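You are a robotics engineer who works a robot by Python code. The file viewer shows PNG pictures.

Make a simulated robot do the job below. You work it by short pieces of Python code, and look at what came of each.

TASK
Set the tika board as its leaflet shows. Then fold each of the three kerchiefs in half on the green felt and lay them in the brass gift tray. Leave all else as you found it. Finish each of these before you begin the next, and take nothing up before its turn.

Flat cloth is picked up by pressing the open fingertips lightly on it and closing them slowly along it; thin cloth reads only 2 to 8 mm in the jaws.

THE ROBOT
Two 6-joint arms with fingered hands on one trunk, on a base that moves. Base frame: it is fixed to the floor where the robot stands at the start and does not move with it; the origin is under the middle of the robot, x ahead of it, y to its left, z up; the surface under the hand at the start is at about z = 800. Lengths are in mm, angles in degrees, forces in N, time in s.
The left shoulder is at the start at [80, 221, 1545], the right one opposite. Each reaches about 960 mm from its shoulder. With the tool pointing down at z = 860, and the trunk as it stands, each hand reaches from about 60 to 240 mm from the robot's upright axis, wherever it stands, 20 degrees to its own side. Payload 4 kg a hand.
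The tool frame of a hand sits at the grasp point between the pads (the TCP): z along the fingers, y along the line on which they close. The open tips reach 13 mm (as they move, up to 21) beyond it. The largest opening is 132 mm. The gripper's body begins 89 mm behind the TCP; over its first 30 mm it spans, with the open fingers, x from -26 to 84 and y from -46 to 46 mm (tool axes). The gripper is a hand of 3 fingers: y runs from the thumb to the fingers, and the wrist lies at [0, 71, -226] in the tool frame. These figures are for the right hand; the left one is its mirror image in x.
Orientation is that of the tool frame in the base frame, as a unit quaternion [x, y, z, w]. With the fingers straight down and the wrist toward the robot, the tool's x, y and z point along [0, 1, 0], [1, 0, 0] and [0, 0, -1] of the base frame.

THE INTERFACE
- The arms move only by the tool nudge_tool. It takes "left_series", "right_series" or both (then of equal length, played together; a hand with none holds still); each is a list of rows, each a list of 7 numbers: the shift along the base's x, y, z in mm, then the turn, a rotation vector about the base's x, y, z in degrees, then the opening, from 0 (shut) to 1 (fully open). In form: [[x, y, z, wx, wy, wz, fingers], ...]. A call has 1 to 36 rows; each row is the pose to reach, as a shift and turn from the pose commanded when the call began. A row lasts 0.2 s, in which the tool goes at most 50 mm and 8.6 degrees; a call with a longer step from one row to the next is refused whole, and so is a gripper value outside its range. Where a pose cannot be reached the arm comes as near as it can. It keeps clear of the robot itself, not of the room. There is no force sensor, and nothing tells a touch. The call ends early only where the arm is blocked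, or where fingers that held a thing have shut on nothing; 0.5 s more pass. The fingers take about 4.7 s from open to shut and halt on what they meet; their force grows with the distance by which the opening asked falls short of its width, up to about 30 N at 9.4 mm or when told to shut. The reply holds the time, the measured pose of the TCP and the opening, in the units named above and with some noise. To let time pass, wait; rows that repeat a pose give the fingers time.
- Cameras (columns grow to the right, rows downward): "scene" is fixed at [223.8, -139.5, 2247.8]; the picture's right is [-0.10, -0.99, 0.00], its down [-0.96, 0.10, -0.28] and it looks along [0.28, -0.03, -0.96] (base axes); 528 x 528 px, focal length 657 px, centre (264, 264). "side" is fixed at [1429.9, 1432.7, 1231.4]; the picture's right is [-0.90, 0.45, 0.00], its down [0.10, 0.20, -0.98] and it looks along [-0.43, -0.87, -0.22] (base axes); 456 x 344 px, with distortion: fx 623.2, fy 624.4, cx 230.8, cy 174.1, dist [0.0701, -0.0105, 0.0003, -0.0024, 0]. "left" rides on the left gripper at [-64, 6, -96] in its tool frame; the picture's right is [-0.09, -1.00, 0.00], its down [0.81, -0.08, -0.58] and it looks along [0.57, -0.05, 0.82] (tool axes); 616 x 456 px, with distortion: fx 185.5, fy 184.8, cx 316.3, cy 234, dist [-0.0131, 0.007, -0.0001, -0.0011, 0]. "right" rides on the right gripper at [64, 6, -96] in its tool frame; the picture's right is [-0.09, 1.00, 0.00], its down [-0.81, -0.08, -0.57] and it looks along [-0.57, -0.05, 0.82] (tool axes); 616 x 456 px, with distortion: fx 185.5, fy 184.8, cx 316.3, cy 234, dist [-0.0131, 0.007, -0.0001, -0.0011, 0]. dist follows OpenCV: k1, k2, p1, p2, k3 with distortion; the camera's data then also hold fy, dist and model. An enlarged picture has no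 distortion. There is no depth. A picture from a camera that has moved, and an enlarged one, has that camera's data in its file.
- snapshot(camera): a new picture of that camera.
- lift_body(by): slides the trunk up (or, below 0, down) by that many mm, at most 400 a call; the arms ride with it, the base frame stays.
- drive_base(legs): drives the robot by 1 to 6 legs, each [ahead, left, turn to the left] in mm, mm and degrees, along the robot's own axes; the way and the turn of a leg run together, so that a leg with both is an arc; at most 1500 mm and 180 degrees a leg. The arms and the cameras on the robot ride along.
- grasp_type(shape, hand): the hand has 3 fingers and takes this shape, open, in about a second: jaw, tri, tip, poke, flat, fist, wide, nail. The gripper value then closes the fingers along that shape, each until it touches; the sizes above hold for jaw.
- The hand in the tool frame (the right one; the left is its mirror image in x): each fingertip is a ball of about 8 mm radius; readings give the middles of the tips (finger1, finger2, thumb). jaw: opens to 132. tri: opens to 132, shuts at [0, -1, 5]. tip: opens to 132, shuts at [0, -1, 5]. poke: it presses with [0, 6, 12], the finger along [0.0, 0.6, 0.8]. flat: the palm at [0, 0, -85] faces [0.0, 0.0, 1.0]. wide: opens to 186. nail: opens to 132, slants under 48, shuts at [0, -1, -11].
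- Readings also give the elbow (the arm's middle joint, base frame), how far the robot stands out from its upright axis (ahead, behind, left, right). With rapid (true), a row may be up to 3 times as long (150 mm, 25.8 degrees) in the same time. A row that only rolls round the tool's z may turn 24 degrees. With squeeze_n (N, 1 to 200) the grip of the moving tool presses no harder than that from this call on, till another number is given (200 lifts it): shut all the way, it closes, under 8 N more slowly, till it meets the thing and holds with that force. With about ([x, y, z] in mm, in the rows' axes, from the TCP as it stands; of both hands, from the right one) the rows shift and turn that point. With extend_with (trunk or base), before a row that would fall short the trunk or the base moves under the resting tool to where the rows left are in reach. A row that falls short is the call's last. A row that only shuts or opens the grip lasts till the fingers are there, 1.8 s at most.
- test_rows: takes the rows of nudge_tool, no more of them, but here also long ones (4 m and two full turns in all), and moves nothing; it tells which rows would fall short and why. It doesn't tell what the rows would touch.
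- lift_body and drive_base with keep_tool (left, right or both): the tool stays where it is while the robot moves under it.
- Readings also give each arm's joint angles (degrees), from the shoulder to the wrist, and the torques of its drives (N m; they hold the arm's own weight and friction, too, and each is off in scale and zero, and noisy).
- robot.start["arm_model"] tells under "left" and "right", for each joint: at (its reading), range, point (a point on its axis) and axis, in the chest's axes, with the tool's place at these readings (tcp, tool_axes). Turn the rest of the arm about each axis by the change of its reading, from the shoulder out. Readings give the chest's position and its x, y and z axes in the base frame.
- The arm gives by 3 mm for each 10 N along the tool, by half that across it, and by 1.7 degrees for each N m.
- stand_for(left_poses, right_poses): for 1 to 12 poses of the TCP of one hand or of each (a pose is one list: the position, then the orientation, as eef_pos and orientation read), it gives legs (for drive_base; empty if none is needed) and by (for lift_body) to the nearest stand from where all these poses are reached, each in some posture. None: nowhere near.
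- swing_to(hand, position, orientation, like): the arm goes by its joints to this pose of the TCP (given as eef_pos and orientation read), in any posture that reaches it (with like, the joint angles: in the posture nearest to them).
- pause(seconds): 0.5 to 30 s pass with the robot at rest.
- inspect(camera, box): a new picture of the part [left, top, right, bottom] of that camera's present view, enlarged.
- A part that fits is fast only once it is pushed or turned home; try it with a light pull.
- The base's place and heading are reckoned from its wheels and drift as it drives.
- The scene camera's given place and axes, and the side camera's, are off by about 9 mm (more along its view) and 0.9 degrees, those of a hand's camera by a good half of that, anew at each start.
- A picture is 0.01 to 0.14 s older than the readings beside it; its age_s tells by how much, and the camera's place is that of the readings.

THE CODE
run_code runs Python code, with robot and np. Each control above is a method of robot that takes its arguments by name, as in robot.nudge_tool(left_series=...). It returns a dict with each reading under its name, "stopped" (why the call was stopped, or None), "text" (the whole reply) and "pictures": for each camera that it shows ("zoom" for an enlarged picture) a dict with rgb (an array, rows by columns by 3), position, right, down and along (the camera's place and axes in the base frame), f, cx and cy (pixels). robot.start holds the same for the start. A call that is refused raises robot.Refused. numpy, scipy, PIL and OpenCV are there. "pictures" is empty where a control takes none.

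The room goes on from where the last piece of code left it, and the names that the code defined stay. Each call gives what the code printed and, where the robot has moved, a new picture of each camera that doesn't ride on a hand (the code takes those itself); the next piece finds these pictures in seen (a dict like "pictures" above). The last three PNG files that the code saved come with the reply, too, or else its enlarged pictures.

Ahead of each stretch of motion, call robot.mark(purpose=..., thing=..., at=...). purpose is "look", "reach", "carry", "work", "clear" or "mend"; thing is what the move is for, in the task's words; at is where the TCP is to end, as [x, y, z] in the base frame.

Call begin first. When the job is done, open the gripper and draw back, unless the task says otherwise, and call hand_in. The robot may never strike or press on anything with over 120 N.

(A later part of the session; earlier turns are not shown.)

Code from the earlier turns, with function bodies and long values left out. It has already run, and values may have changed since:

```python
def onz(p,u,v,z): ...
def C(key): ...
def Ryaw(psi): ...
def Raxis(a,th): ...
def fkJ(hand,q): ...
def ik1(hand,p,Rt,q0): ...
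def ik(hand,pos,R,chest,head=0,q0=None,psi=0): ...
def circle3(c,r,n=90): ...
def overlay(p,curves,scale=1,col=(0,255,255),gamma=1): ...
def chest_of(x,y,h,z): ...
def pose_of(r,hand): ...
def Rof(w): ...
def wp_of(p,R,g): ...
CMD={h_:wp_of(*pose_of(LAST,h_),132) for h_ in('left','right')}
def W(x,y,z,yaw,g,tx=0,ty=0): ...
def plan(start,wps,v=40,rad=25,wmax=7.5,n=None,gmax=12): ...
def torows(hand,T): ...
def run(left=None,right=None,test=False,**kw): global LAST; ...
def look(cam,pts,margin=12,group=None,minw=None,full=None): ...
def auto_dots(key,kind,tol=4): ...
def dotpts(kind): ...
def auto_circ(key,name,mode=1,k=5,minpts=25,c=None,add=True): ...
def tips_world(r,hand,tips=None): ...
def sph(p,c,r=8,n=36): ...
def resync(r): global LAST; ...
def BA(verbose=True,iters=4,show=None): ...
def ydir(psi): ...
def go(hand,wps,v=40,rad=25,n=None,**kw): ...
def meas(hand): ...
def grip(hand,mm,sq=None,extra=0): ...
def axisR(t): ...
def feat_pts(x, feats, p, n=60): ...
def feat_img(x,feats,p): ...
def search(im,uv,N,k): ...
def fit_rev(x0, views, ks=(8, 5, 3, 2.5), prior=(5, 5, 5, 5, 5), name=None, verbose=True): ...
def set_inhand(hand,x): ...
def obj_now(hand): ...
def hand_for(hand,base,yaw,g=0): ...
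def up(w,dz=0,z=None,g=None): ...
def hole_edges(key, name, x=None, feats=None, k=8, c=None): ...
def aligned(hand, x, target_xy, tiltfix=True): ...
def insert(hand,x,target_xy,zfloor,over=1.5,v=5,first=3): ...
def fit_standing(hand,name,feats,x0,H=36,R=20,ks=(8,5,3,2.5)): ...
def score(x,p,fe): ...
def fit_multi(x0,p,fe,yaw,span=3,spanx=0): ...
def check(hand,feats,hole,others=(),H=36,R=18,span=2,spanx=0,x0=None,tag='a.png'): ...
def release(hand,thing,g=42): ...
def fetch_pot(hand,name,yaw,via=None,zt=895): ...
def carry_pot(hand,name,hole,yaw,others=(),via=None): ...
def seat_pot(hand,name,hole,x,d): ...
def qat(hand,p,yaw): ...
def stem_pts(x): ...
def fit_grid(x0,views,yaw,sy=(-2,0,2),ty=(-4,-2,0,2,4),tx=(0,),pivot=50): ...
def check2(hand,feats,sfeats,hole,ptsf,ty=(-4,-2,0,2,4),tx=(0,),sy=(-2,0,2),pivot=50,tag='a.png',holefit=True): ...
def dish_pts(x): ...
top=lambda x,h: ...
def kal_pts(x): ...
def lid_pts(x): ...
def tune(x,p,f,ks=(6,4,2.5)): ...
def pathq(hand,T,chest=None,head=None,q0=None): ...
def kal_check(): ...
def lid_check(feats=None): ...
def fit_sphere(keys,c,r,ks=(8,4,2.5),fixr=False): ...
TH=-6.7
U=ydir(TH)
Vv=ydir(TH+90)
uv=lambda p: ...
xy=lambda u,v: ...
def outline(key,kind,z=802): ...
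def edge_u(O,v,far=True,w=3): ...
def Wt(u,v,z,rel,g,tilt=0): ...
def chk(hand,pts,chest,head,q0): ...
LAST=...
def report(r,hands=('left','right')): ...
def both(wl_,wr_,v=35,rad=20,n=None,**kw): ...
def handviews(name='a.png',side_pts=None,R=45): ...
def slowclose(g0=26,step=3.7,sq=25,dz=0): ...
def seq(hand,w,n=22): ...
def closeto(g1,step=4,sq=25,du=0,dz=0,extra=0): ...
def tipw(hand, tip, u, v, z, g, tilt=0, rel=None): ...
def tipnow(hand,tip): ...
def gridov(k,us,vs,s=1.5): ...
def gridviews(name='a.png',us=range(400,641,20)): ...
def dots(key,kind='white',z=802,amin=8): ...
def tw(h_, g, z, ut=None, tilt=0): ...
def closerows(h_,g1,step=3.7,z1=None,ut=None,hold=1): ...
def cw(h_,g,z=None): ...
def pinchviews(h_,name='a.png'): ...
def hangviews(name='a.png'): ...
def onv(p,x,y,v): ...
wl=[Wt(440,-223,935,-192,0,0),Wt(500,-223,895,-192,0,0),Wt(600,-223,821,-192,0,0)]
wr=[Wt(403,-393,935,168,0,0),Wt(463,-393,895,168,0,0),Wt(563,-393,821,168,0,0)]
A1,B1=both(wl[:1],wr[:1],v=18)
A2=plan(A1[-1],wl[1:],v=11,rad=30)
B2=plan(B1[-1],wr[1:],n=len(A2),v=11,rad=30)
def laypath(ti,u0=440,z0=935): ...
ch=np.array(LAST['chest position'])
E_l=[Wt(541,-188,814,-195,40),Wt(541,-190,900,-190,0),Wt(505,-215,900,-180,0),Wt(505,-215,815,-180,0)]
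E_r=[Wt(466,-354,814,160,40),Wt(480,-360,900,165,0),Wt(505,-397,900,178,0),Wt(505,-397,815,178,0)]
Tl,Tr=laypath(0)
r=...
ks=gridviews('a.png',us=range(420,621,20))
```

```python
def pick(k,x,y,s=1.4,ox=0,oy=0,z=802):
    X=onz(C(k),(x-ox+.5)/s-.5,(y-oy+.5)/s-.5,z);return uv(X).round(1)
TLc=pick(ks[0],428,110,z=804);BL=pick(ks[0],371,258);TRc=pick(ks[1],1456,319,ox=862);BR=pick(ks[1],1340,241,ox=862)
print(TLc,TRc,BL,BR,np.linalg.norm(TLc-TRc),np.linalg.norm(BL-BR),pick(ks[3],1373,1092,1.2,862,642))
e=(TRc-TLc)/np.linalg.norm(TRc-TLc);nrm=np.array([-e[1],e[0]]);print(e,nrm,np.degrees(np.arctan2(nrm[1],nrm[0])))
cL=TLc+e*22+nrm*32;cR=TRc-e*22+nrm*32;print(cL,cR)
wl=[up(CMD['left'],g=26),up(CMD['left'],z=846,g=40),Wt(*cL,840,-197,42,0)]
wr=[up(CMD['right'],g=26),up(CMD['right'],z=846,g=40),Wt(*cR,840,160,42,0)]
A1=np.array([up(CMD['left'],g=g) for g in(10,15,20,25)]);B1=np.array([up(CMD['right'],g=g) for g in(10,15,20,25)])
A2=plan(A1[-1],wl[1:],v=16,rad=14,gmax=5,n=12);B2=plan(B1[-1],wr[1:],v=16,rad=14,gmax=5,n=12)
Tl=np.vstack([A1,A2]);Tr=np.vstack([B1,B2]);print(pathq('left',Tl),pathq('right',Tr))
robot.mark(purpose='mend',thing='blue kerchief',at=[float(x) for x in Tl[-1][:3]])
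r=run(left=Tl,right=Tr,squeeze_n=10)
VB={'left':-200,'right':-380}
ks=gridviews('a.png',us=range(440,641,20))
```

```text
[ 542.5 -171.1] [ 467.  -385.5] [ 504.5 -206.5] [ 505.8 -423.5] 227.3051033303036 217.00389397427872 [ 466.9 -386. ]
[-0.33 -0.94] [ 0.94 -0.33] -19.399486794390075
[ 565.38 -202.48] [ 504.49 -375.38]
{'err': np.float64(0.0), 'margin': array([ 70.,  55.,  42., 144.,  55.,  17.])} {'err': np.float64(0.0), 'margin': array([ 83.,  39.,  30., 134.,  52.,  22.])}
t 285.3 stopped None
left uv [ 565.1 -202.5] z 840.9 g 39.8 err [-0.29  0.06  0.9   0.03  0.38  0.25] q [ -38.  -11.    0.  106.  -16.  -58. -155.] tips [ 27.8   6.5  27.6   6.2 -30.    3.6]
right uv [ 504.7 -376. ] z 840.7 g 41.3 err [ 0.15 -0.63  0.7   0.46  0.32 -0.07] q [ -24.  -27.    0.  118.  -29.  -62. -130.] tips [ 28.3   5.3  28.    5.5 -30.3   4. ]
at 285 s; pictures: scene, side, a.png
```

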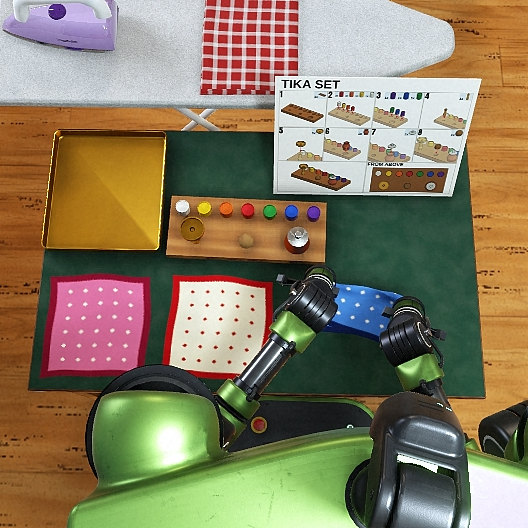

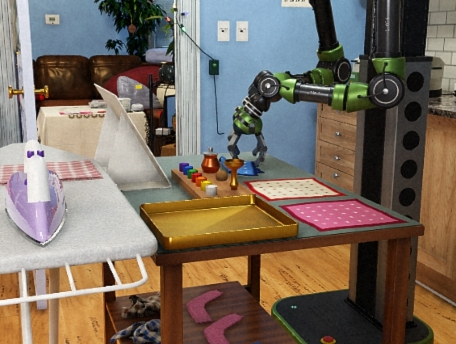

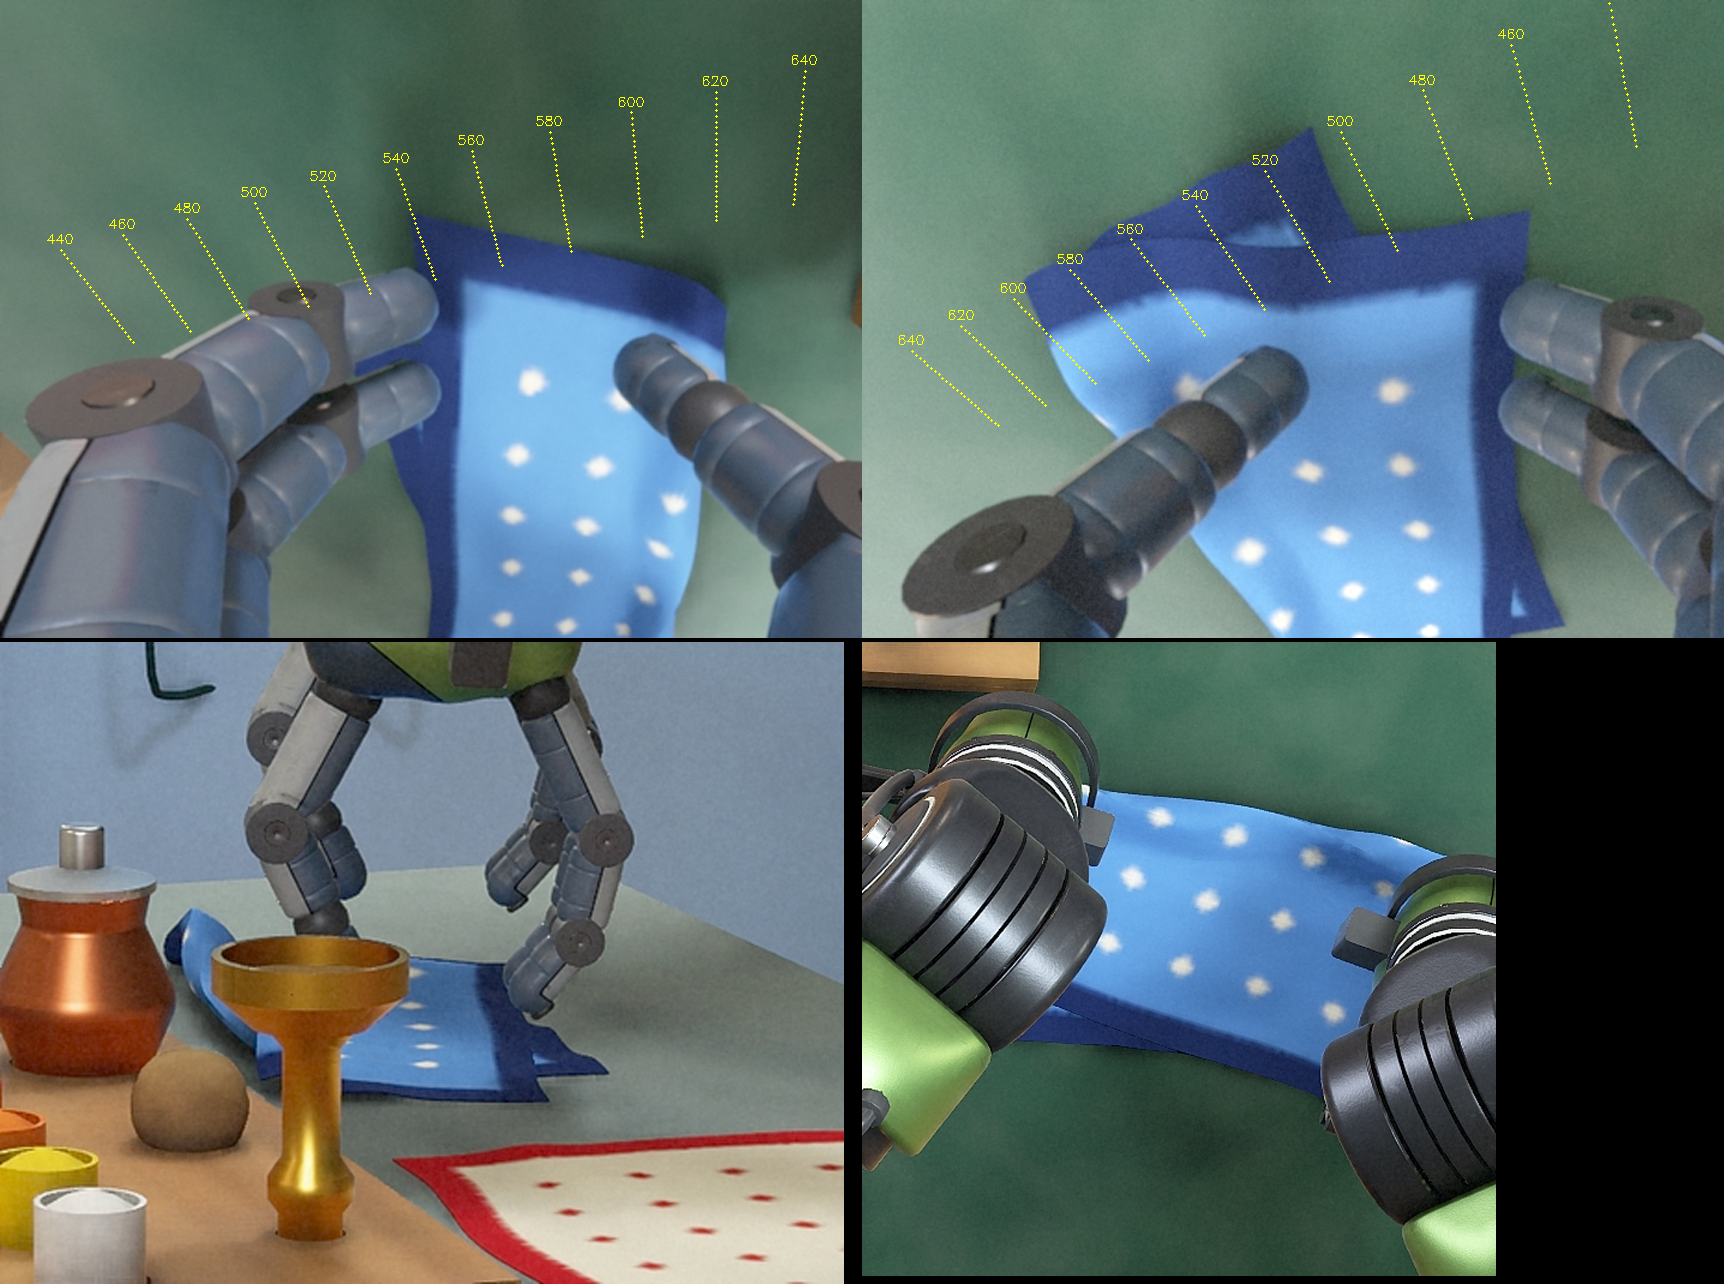

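```python
TLc=pick(ks[0],415,211,z=803);TRc=pick(ks[1],1530,210,ox=862);BR=pick(ks[1],1312,127,ox=862);print(TLc,TRc,BR)
print('hem L',pick(ks[0],420,440),pick(ks[0],428,530),'hem R',pick(ks[1],1524,370,ox=862),pick(ks[1],1517,500,ox=862))
def pw(h_,PT,rel,g,z,tilt=0):
    """thumb tip over PT (u,v); tilt about the hand's own closing axis normal, >0 thumb higher"""
    a=np.radians(rel+180);d=np.array([np.cos(a),np.sin(a)]);c=np.array(PT)-d*(g/2+9)
    D=U*d[0]+Vv*d[1];N=np.array([-D[1],D[0]]);t=-tilt*N
    return W(*xy(*c),z,rel+TH,g,t[0],t[1])
e=(TRc-TLc)/np.linalg.norm(TRc-TLc);nrm=np.array([-e[1],e[0]])
G=42.;RL={'left':-197,'right':160}
PF={'left':TLc+e*21+nrm*4.5,'right':TRc-e*22+nrm*4.5}
PT={h_:PF[h_]+(G+17)*np.array([np.cos(np.radians(RL[h_]+180)),np.sin(np.radians(RL[h_]+180))]) for h_ in CMD};print(PF,PT)
T={}
for h_ in CMD:
    d=plan(CMD[h_],[pw(h_,PT[h_],RL[h_],G,826,-.7),pw(h_,PT[h_],RL[h_],G,813.6,-.7)],n=7,rad=4)
    T[h_]=np.vstack([d,d[-1:],[pw(h_,PT[h_],RL[h_],g,813.6,-.7) for g in np.linspace(G,18,8)[1:]]])
robot.mark(purpose='reach',thing='blue kerchief',at=[float(x) for x in T['left'][-1][:3]])
r=run(**T,squeeze_n=10)
handviews('a.png',R=50)
```

```text
[ 541.3 -170.6] [ 466.2 -386. ] [ 505.4 -423.5]
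hem L [ 514.8 -246.6] [ 501.1 -293.9] hem R [ 481.3 -342. ] [ 499.8 -290.2]
{'left': array([ 538.64, -191.91]), 'right': array([ 477.69, -366.71])} {'left': array([ 595.06, -209.16]), 'right': array([ 533.13, -386.89])}
t 289.0 stopped None
left uv [ 577. -204.] z 815.4 g 16.8 err [-0.81  0.02  1.8   0.03  0.08  0.28] q [ -36.   -9.    0.  100.  -15.  -55. -156.] tips [ 17.2   4.4  15.6   5.2 -15.6   2.5]
right uv [ 515.9 -381. ] z 814.0 g 14.5 err [-0.37 -0.24  0.4   0.46  0.15 -0.07] q [ -21.  -25.    0.  112.  -28.  -58. -131.] tips [10.7  2.9 11.1  2.2 -9.8  0.6]
at 289 s; pictures: scene, side, a.png
```

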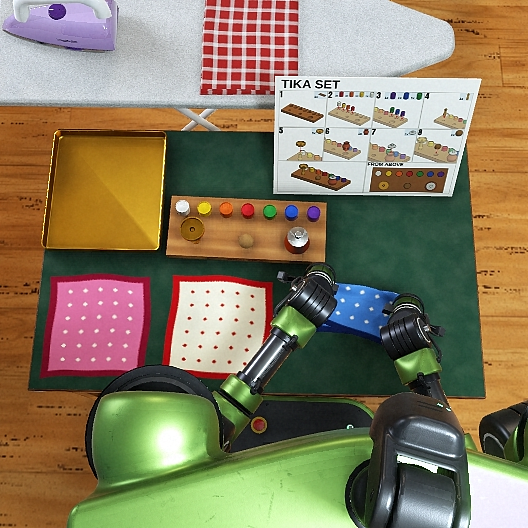

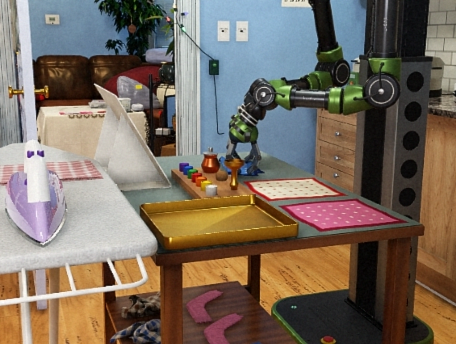

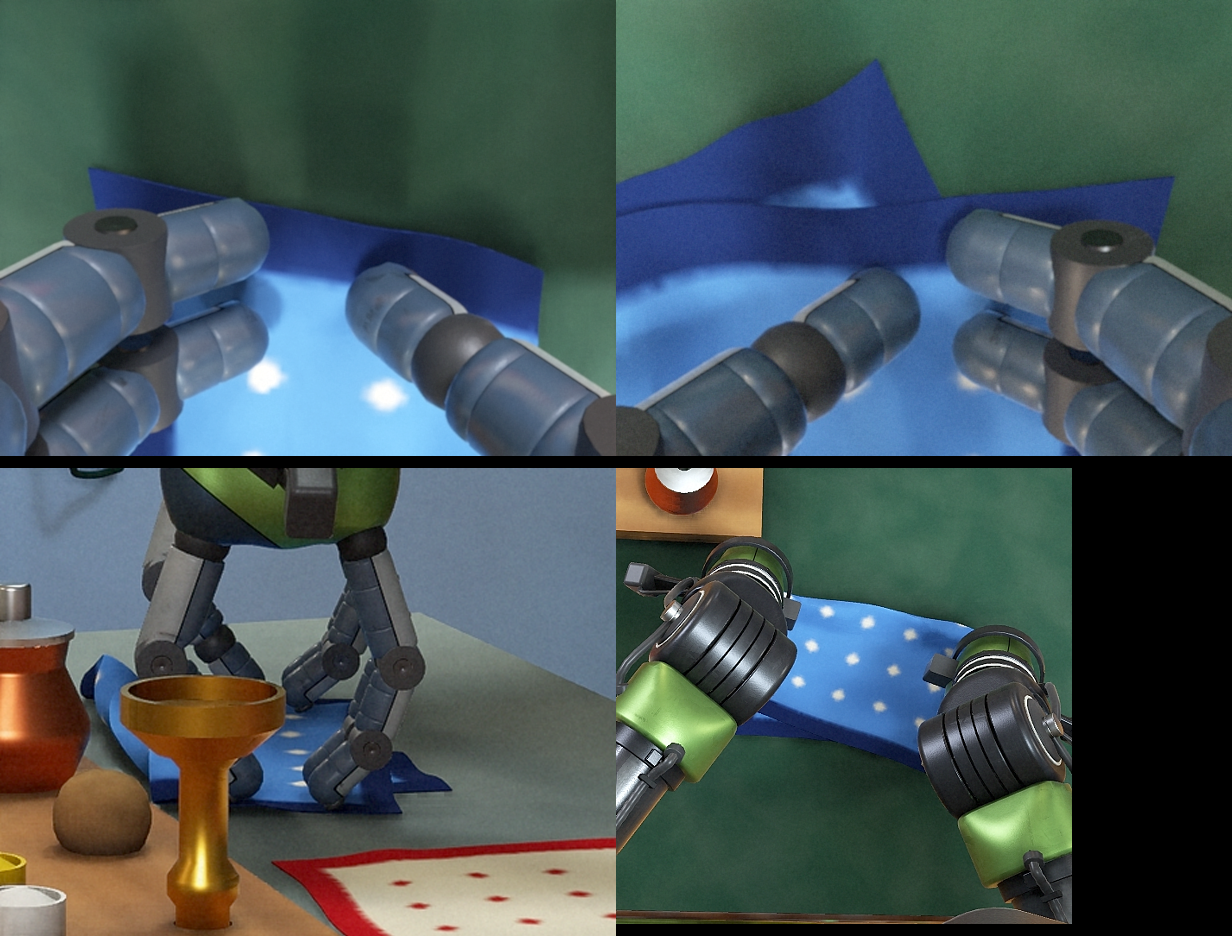

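```python
def tp(tip,P,z,rel,g,tilt=0):
    """pose with that tip's centre at P=(u,v), height z; tilt>0: thumb higher"""
    a=np.radians(rel+180);D=U*np.cos(a)+Vv*np.sin(a);N=np.array([-D[1],D[0]]);t=-tilt*N
    w=W(0,0,0,rel+TH,g,t[0],t[1]);o=np.array([0,g/2+8,5.]) if tip=='F' else np.array([0,-(g/2+9),4.1])
    w[:3]=np.r_[xy(*P),z]-Rof(w)@o;return w
BL=np.array([504.5,-206.5])
e2=(BR-BL)/np.linalg.norm(BR-BL);n2=np.array([-e2[1],e2[0]]);mid=(BL+BR)/2
PL0=TLc+e*11+nrm*10;PL1=mid-e2*(113.5-11)+n2*10
PR0=TRc-e*20+nrm*8;PR1=mid+e2*(113.5-20)+n2*8
print(PL0,PL1,PR0,PR1)
wl=[up(CMD['left'],z=835,g=30),tp('T',PL0+[-5,0],838,-185,100,-2),tp('T',PL0,822,-185,132,-2)]
wr=[up(CMD['right'],z=838,g=30),tp('F',PR0+[5,0],834,160,90,12),tp('F',PR0,822,160,132,14)]
A1=plan(CMD['left'],wl,v=12,rad=10,gmax=5.5,n=24);B1=plan(CMD['right'],wr,v=12,rad=10,gmax=5.5,n=24)
A2=plan(A1[-1],[tp('T',PL0,806.8,-185,132,-2)],n=4);B2=plan(B1[-1],[tp('F',PR0,807.2,160,132,14)],n=4)
Tl=np.vstack([A1,A2]);Tr=np.vstack([B1,B2]);print(pathq('left',Tl),pathq('right',Tr))
def tipspath(T):
    return np.array([[np.r_[uv(p),p[2]] for p in (w[:3]+Rof(w)@np.array([0,w[6]/2+8,5]),w[:3]+Rof(w)@np.array([0,-w[6]/2-9,4.1]))] for w in T]).reshape(len(T),6)
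print(np.c_[tipspath(Tl),tipspath(Tr)].round(0)[::2])
```

```text
[ 547.12 -184.28] [ 514.52 -212.46] [ 480.34 -369.75] [ 513.34 -408.47]
{'err': np.float64(0.0), 'margin': array([ 59.,  44.,  33., 135.,  49.,  15.])} {'err': np.float64(0.0), 'margin': array([ 81.,  38.,  30., 118.,  54.,  40.])}
[[ 561. -199.  810.  595. -209.  811.  500. -375.  811.  534. -387.  811.]
 [ 557. -198.  823.  599. -210.  824.  496. -374.  825.  537. -388.  825.]
 [ 543. -194.  831.  595. -209.  831.  494. -373.  832.  544. -391.  834.]
 [ 523. -190.  833.  586. -205.  833.  492. -372.  834.  552. -394.  839.]
 [ 502. -186.  835.  577. -202.  834.  490. -371.  835.  561. -397.  843.]
 [ 482. -182.  836.  567. -198.  835.  488. -371.  835.  569. -400.  847.]
 [ 462. -179.  838.  558. -193.  836.  487. -370.  834.  577. -403.  851.]
 [ 442. -176.  840.  549. -188.  837.  485. -370.  833.  585. -406.  855.]
 [ 426. -174.  839.  544. -185.  836.  484. -370.  830.  593. -410.  857.]
 [ 415. -173.  835.  544. -184.  831.  483. -370.  828.  601. -413.  858.]
 [ 406. -172.  830.  546. -184.  826.  481. -370.  824.  610. -416.  858.]
 [ 399. -171.  827.  547. -184.  822.  480. -370.  822.  615. -419.  859.]
 [ 399. -171.  824.  547. -184.  820.  480. -370.  820.  616. -419.  857.]
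 [ 399. -171.  814.  547. -184.  809.  480. -370.  810.  616. -419.  846.]]
at 289 s; pictures: none, as the robot has not moved
```

```python
f=.62
A3=plan(A2[-1],[tp('T',PL0+(PL1-PL0)*f,806.8,-183,132,-2)],n=12);B3=plan(B2[-1],[tp('F',PR0+(PR1-PR0)*f,807.2,171,132,14)],n=12)
robot.mark(purpose='mend',thing='blue kerchief',at=[float(x) for x in A3[-1][:3]])
r=run(left=np.vstack([Tl,Tl[-1:]]),right=np.vstack([Tr,Tr[-1:]]),squeeze_n=25)
print([tipnow(h_,t_).round(1) for h_ in CMD for t_ in 'TF'])
r=run(left=A3,right=B3)
print([tipnow(h_,t_).round(1) for h_ in CMD for t_ in 'TF'])
VB={'left':-205,'right':-395}
ks=gridviews('a.png',us=range(460,641,20))
```

```text
t 295.5 stopped None
left uv [ 471.5 -178.5] z 815.2 g 131.2 err [-1.13 -0.62  1.69  0.09 -0.23 -0.19] q [ -49.  -22.    0.  111.  -29.  -63. -128.] tips [ 73.7   4.7  74.2   5.  -74.9   3.7]
right uv [ 546.1 -393.8] z 830.9 g 131.8 err [-0.58  0.18  0.95  0.43  0.51  0.26] q [ -24.  -28.    0.  113.  -45.  -51. -118.] tips [ 74.1   5.1  73.6   5.5 -75.1   4.3]
[array([ 546. , -185.4,  809.2]), array([ 397.7, -172.5,  812.6]), array([ 615.7, -419. ,  844.3]), array([ 479.6, -370.2,  808.5])]
t 298.4 stopped None
left uv [ 452.4 -197.7] z 815.9 g 131.6 err [ 0.17  0.14  2.39  0.04 -0.09  0.04] q [ -56.  -21.    0.  110.  -32.  -68. -120.] tips [ 73.7   4.7  74.2   5.  -74.9   3.7]
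right uv [ 569.2 -405. ] z 830.5 g 131.6 err [-1.3  -0.    0.55  0.06  0.11  0.45] q [ -14.  -26.    0.  112.  -30.  -38. -142.] tips [ 74.1   5.1  73.6   5.5 -75.1   4.3]
[array([ 526.9, -202. ,  809.6]), array([ 378.4, -194.2,  813.7]), array([ 642.3, -416.8,  843.9]), array([ 499.5, -394.1,  808.1])]
at 298 s; pictures: scene, side, a.png
```

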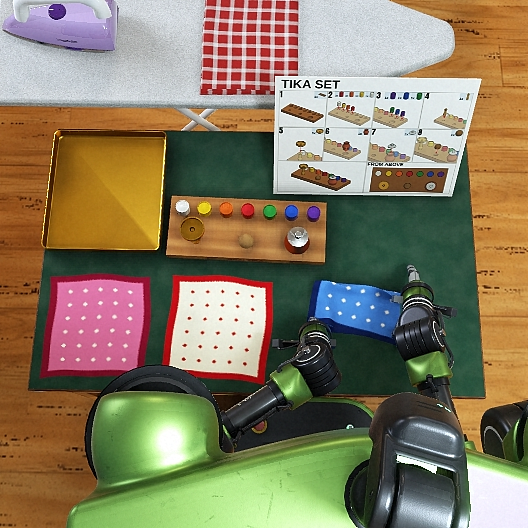

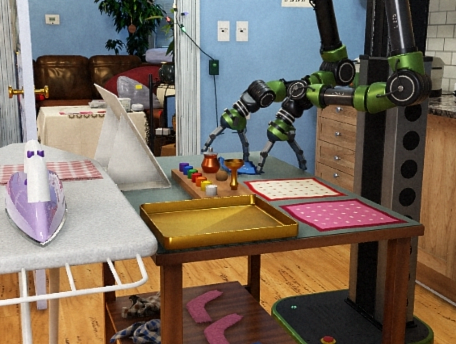

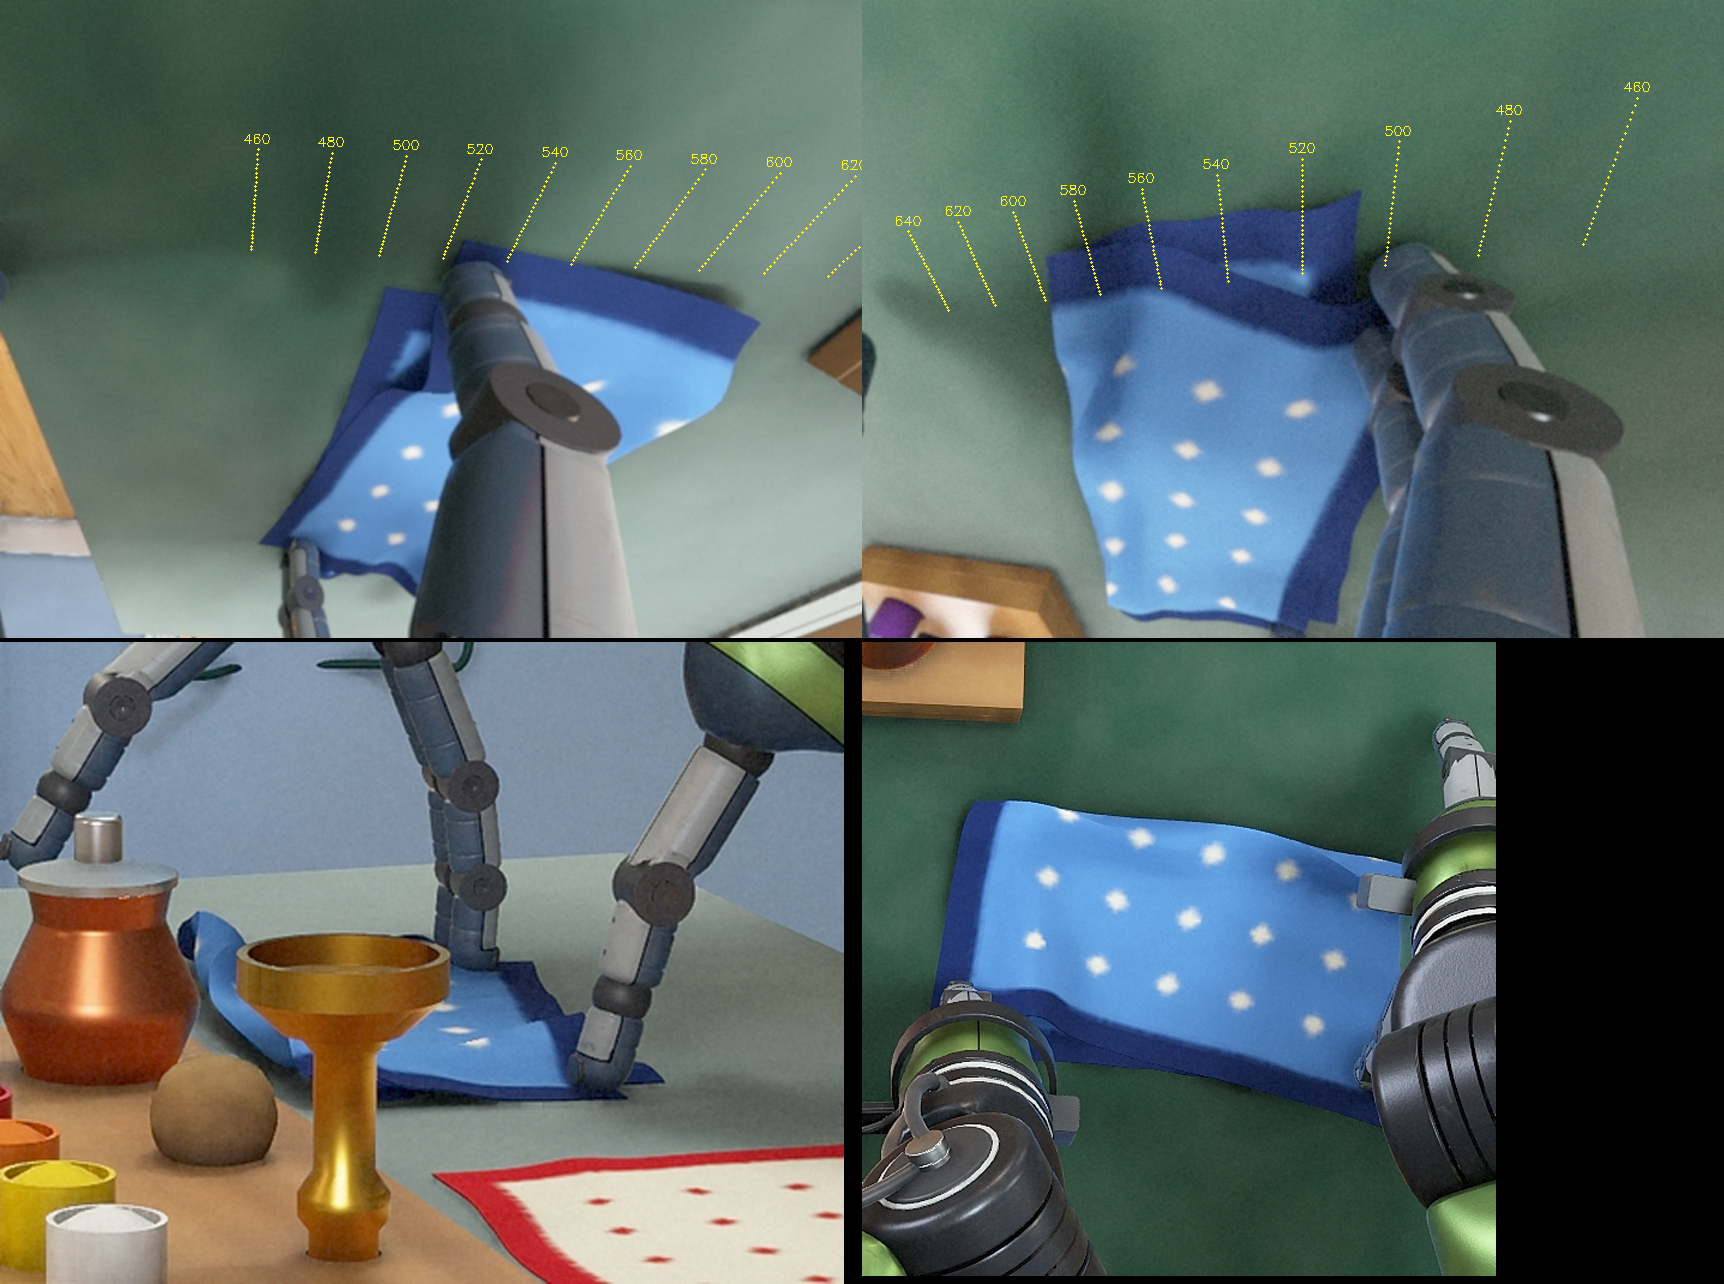

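```python
ZF=805.2
B1=plan(CMD['right'],[up(CMD['right'],14),tp('F',PR0,821,160,132,14),tp('F',PR0,ZF,160,132,14)],v=10,rad=6,n=9)
robot.mark(purpose='mend',thing='blue kerchief',at=[float(x) for x in tp('F',PR1,ZF,176,132,14)[:3]])
r=run(right=np.vstack([B1,B1[-1:]]))
print(tipnow('right','F'))
r=run(right=plan(CMD['right'],[tp('F',PR0+(PR1-PR0)*f,ZF,171,132,14)],n=12))
print(tipnow('right','F'))
ks=gridviews('a.png',us=range(460,641,20))
```

```text
t 300.6 stopped None
right uv [ 545.9 -394.2] z 830.2 g 131.8 err [-0.78 -0.22  2.25  0.37  0.61  0.33] q [ -24.  -28.    0.  113.  -45.  -50. -118.] tips [ 74.1   5.1  73.6   5.5 -75.1   4.3]
[ 479.4  -370.55  807.89]
t 303.6 stopped None
right uv [ 568.5 -403.6] z 829.6 g 131.6 err [-1.9   1.4   1.65 -0.17  0.55  0.81] q [ -14.  -26.    0.  112.  -29.  -38. -142.] tips [ 74.1   5.1  73.6   5.5 -75.1   4.3]
[ 498.63 -392.43  807.74]
at 304 s; pictures: scene, side, a.png
```

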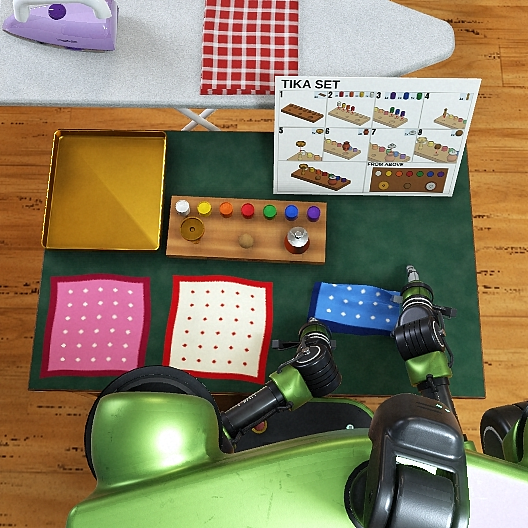

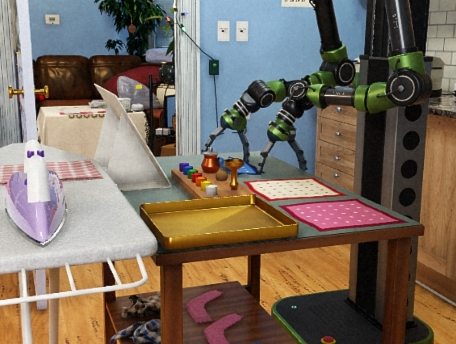

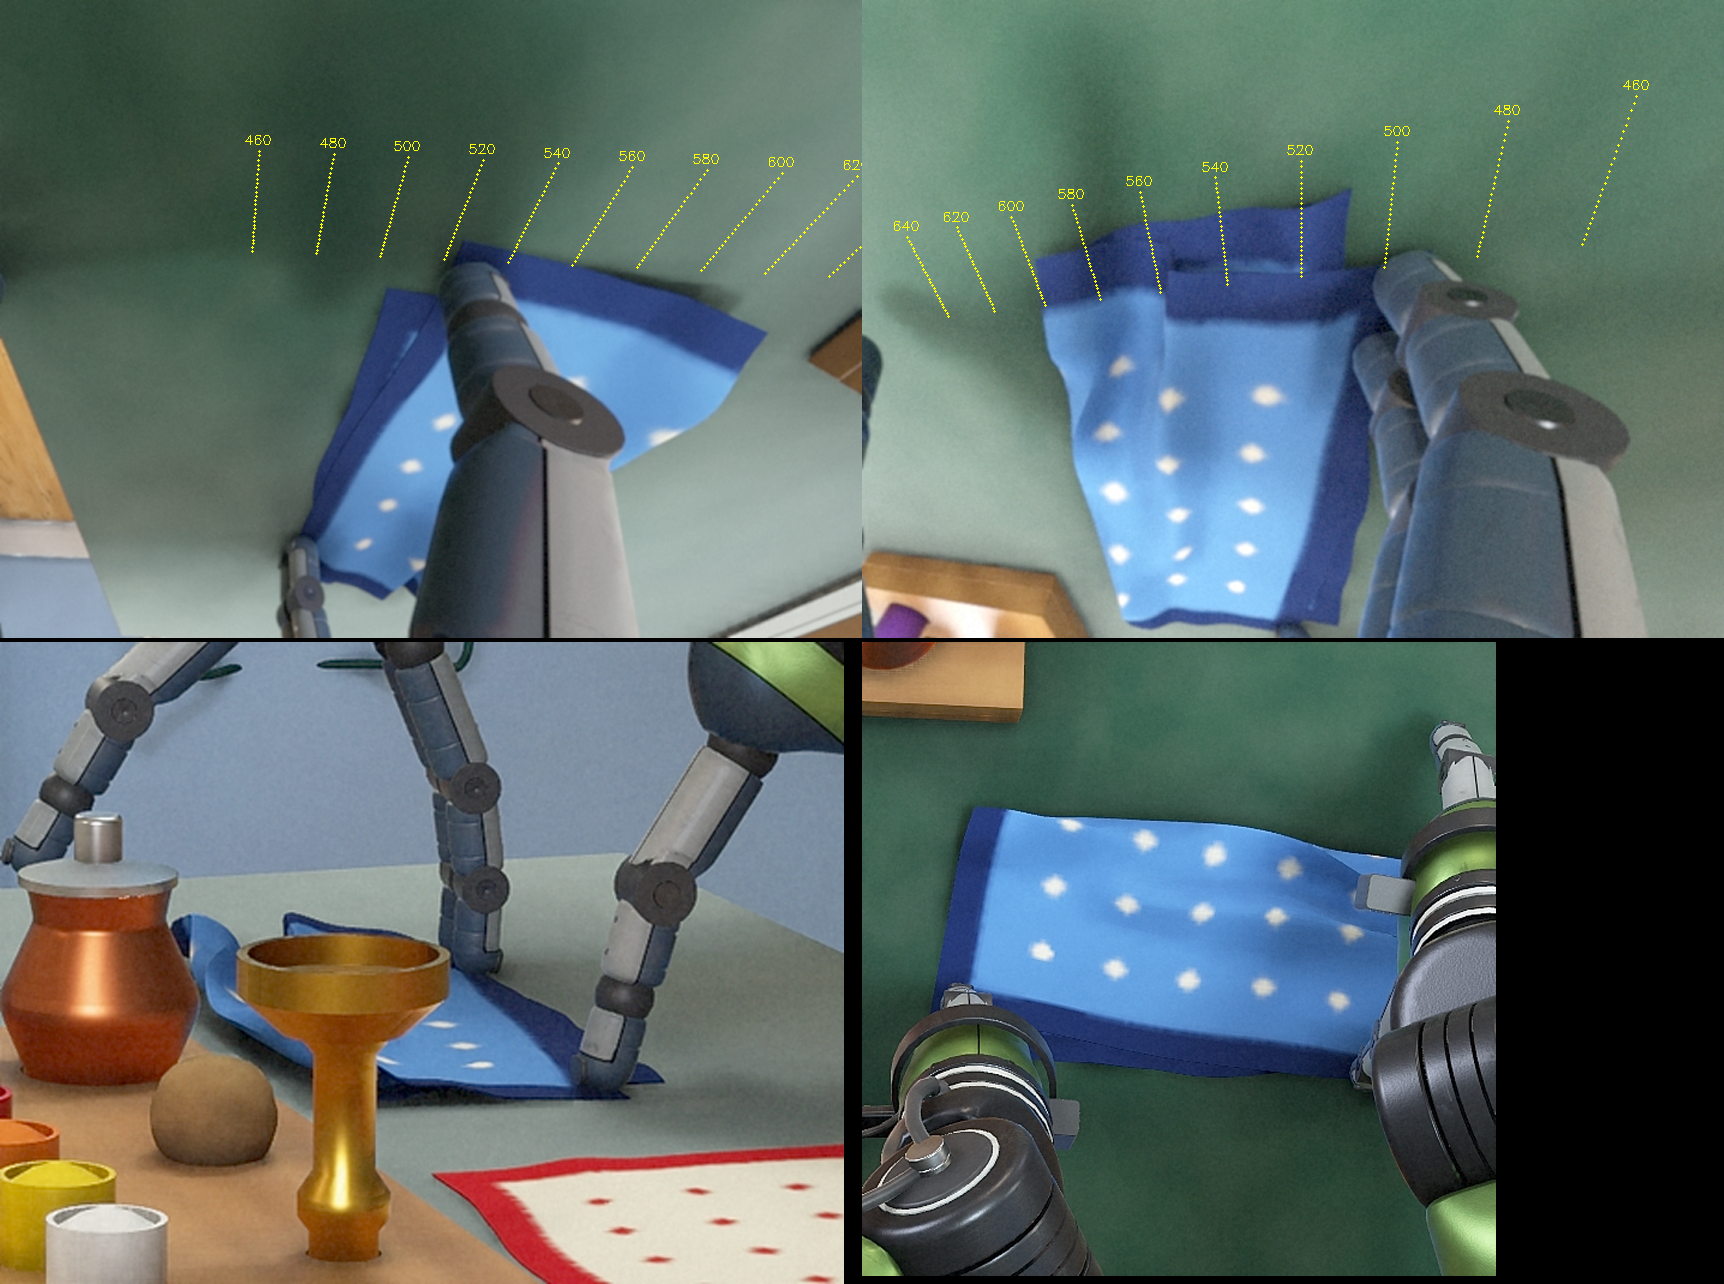

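```python
PL1=np.array([511.,-214.]);PR1=np.array([510.,-407.])
A3=plan(CMD['left'],[tp('T',PL1,807.2,-180,132,-2)],n=9);B3=plan(CMD['right'],[tp('F',PR1,ZF+.5,178,132,14)],n=9)
r=run(left=A3,right=B3)
print([tipnow(h_,t_).round(1) for h_ in CMD for t_ in 'TF'])
ks=gridviews('a.png',us=range(460,641,20))
```

```text
t 306.0 stopped None
left uv [ 435.5 -214.3] z 816.5 g 131.6 err [-0.74 -0.17  2.59 -0.11 -0.2  -0.12] q [ -62.  -20.    0.  109.  -35.  -73. -112.] tips [ 73.7   4.7  74.2   5.  -76.    3.8]
right uv [ 580.  -408.4] z 830.1 g 131.8 err [-0.41  1.1   1.65 -0.2   0.52  0.69] q [  -8.  -26.    0.  112.  -13.  -34. -163.] tips [ 73.    6.6  73.6   5.5 -75.1   4.3]
[array([ 511.3, -214.6,  810.2]), array([ 361.4, -214.5,  814. ]), array([ 654. , -411.7,  843.1]), array([ 510.1, -405.4,  807.4])]
at 306 s; pictures: scene, side, a.png
```

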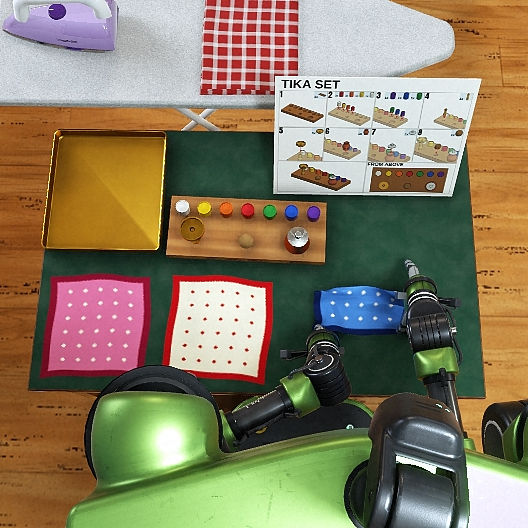

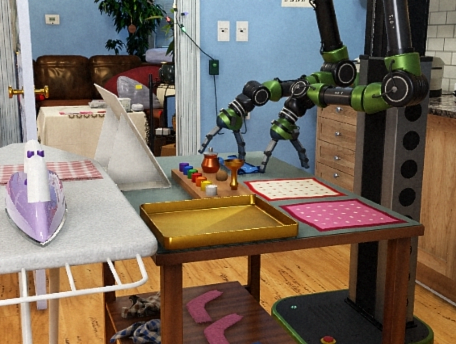

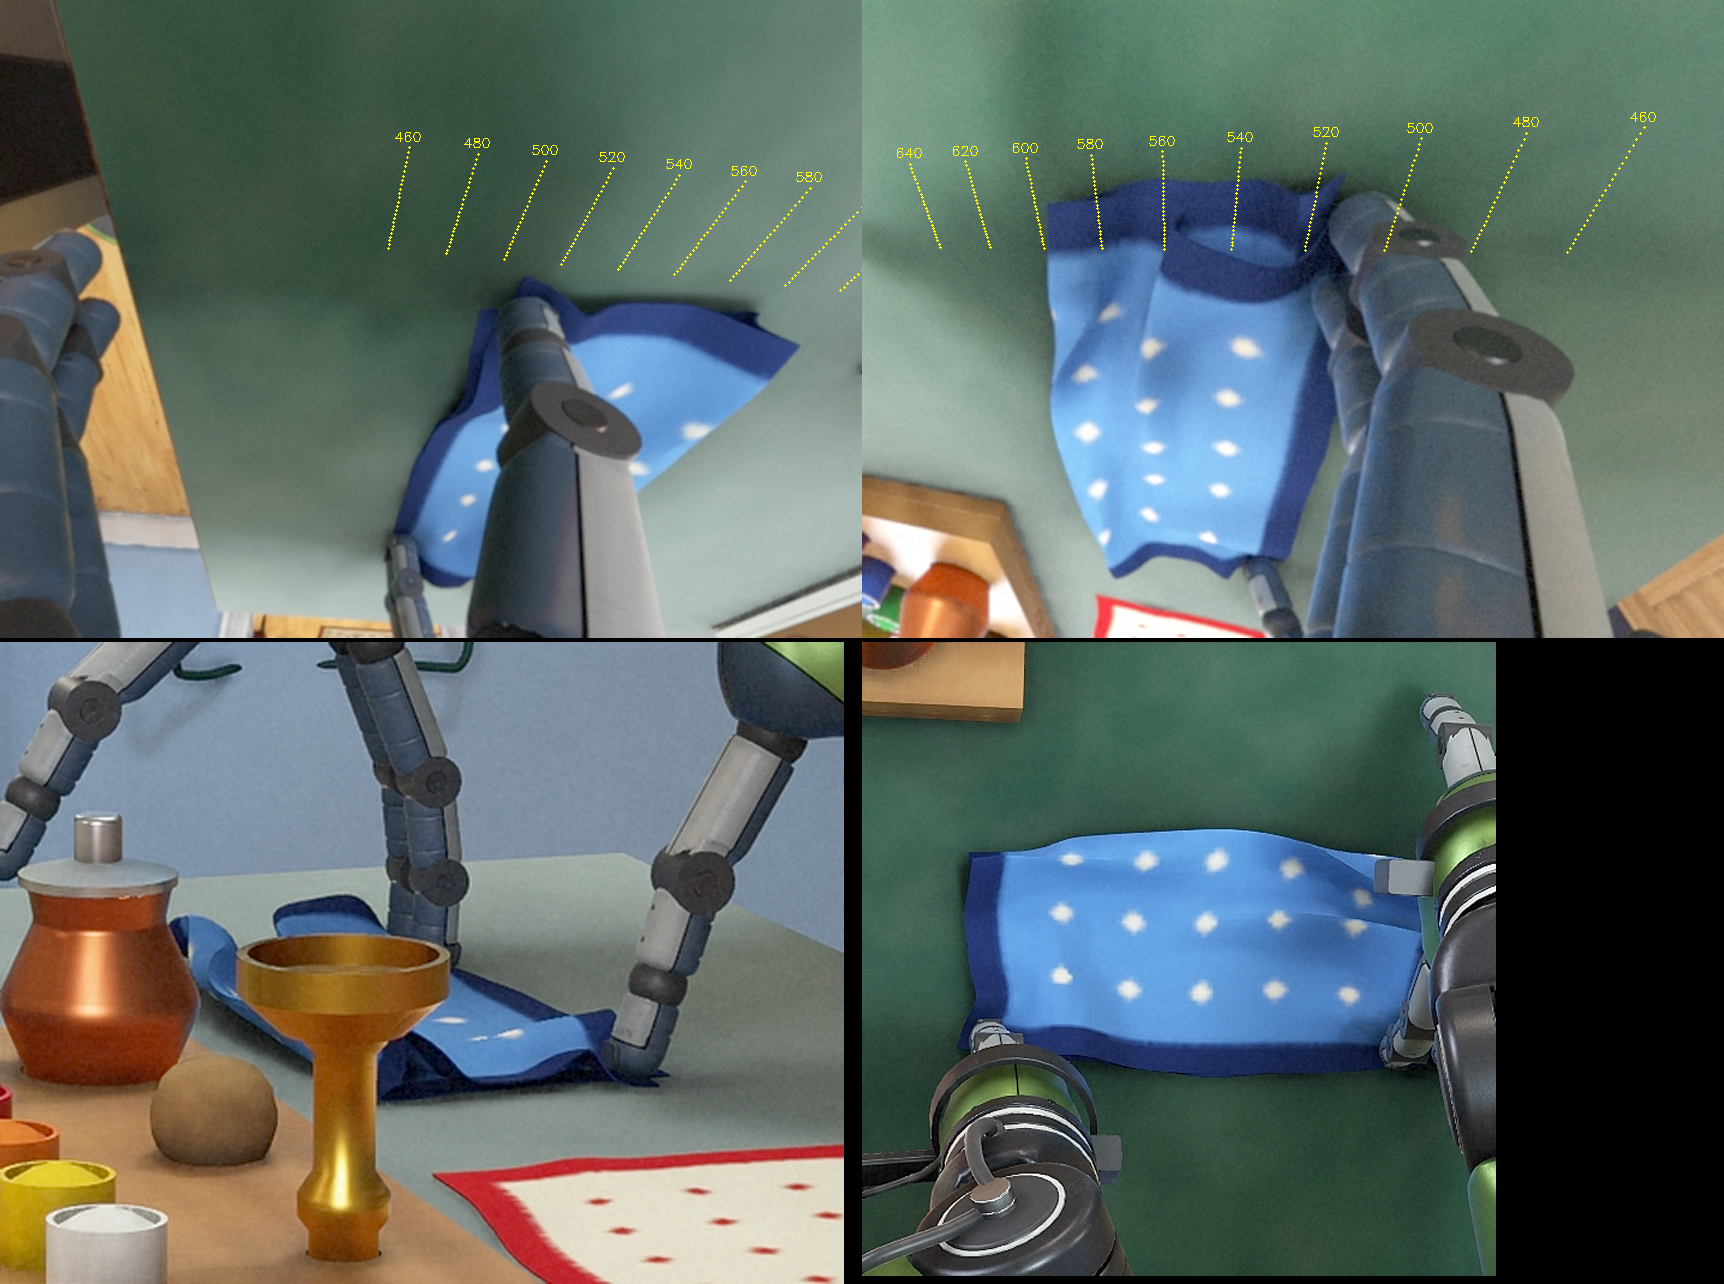

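```python
P0=np.array([573.,-398.]);P1=np.array([596.,-398.])
wr=[tp('F',PR1,842,176,132,14),tp('F',P0,842,175,132,14),tp('F',P0,812.5,175,132,14)]
B1=plan(CMD['right'],wr,v=16,rad=12);B2=plan(B1[-1],[tp('F',P1,812.5,175,132,14)],n=8)
T=np.vstack([B1,B2]);print(len(T),pathq('right',T))
robot.mark(purpose='mend',thing='blue kerchief',at=[float(x) for x in T[-1][:3]])
r=run(right=T)
print([tipnow(h_,t_).round(1) for h_ in CMD for t_ in 'TF'])
ks=gridviews('a.png',us=range(480,641,20))
```

```text
19 {'err': np.float64(0.0), 'margin': array([ 98.,  40.,  31., 147.,  73.,  10.])}
t 310.8 stopped None
right uv [ 665.7 -404.1] z 835.8 g 131.6 err [-0.62  0.13  0.55  0.42  0.62  0.3 ] q [  -8.  -13.    0.  103.  -15.  -38. -161.] tips [ 73.6   4.2  73.6   5.5 -75.1   4.3]
[array([ 510.4, -215. ,  809. ]), array([ 361.5, -214.7,  813.9]), array([ 739.4, -410.4,  849.3]), array([ 595.5, -398.7,  813.8])]
at 311 s; pictures: scene, side, a.png
```

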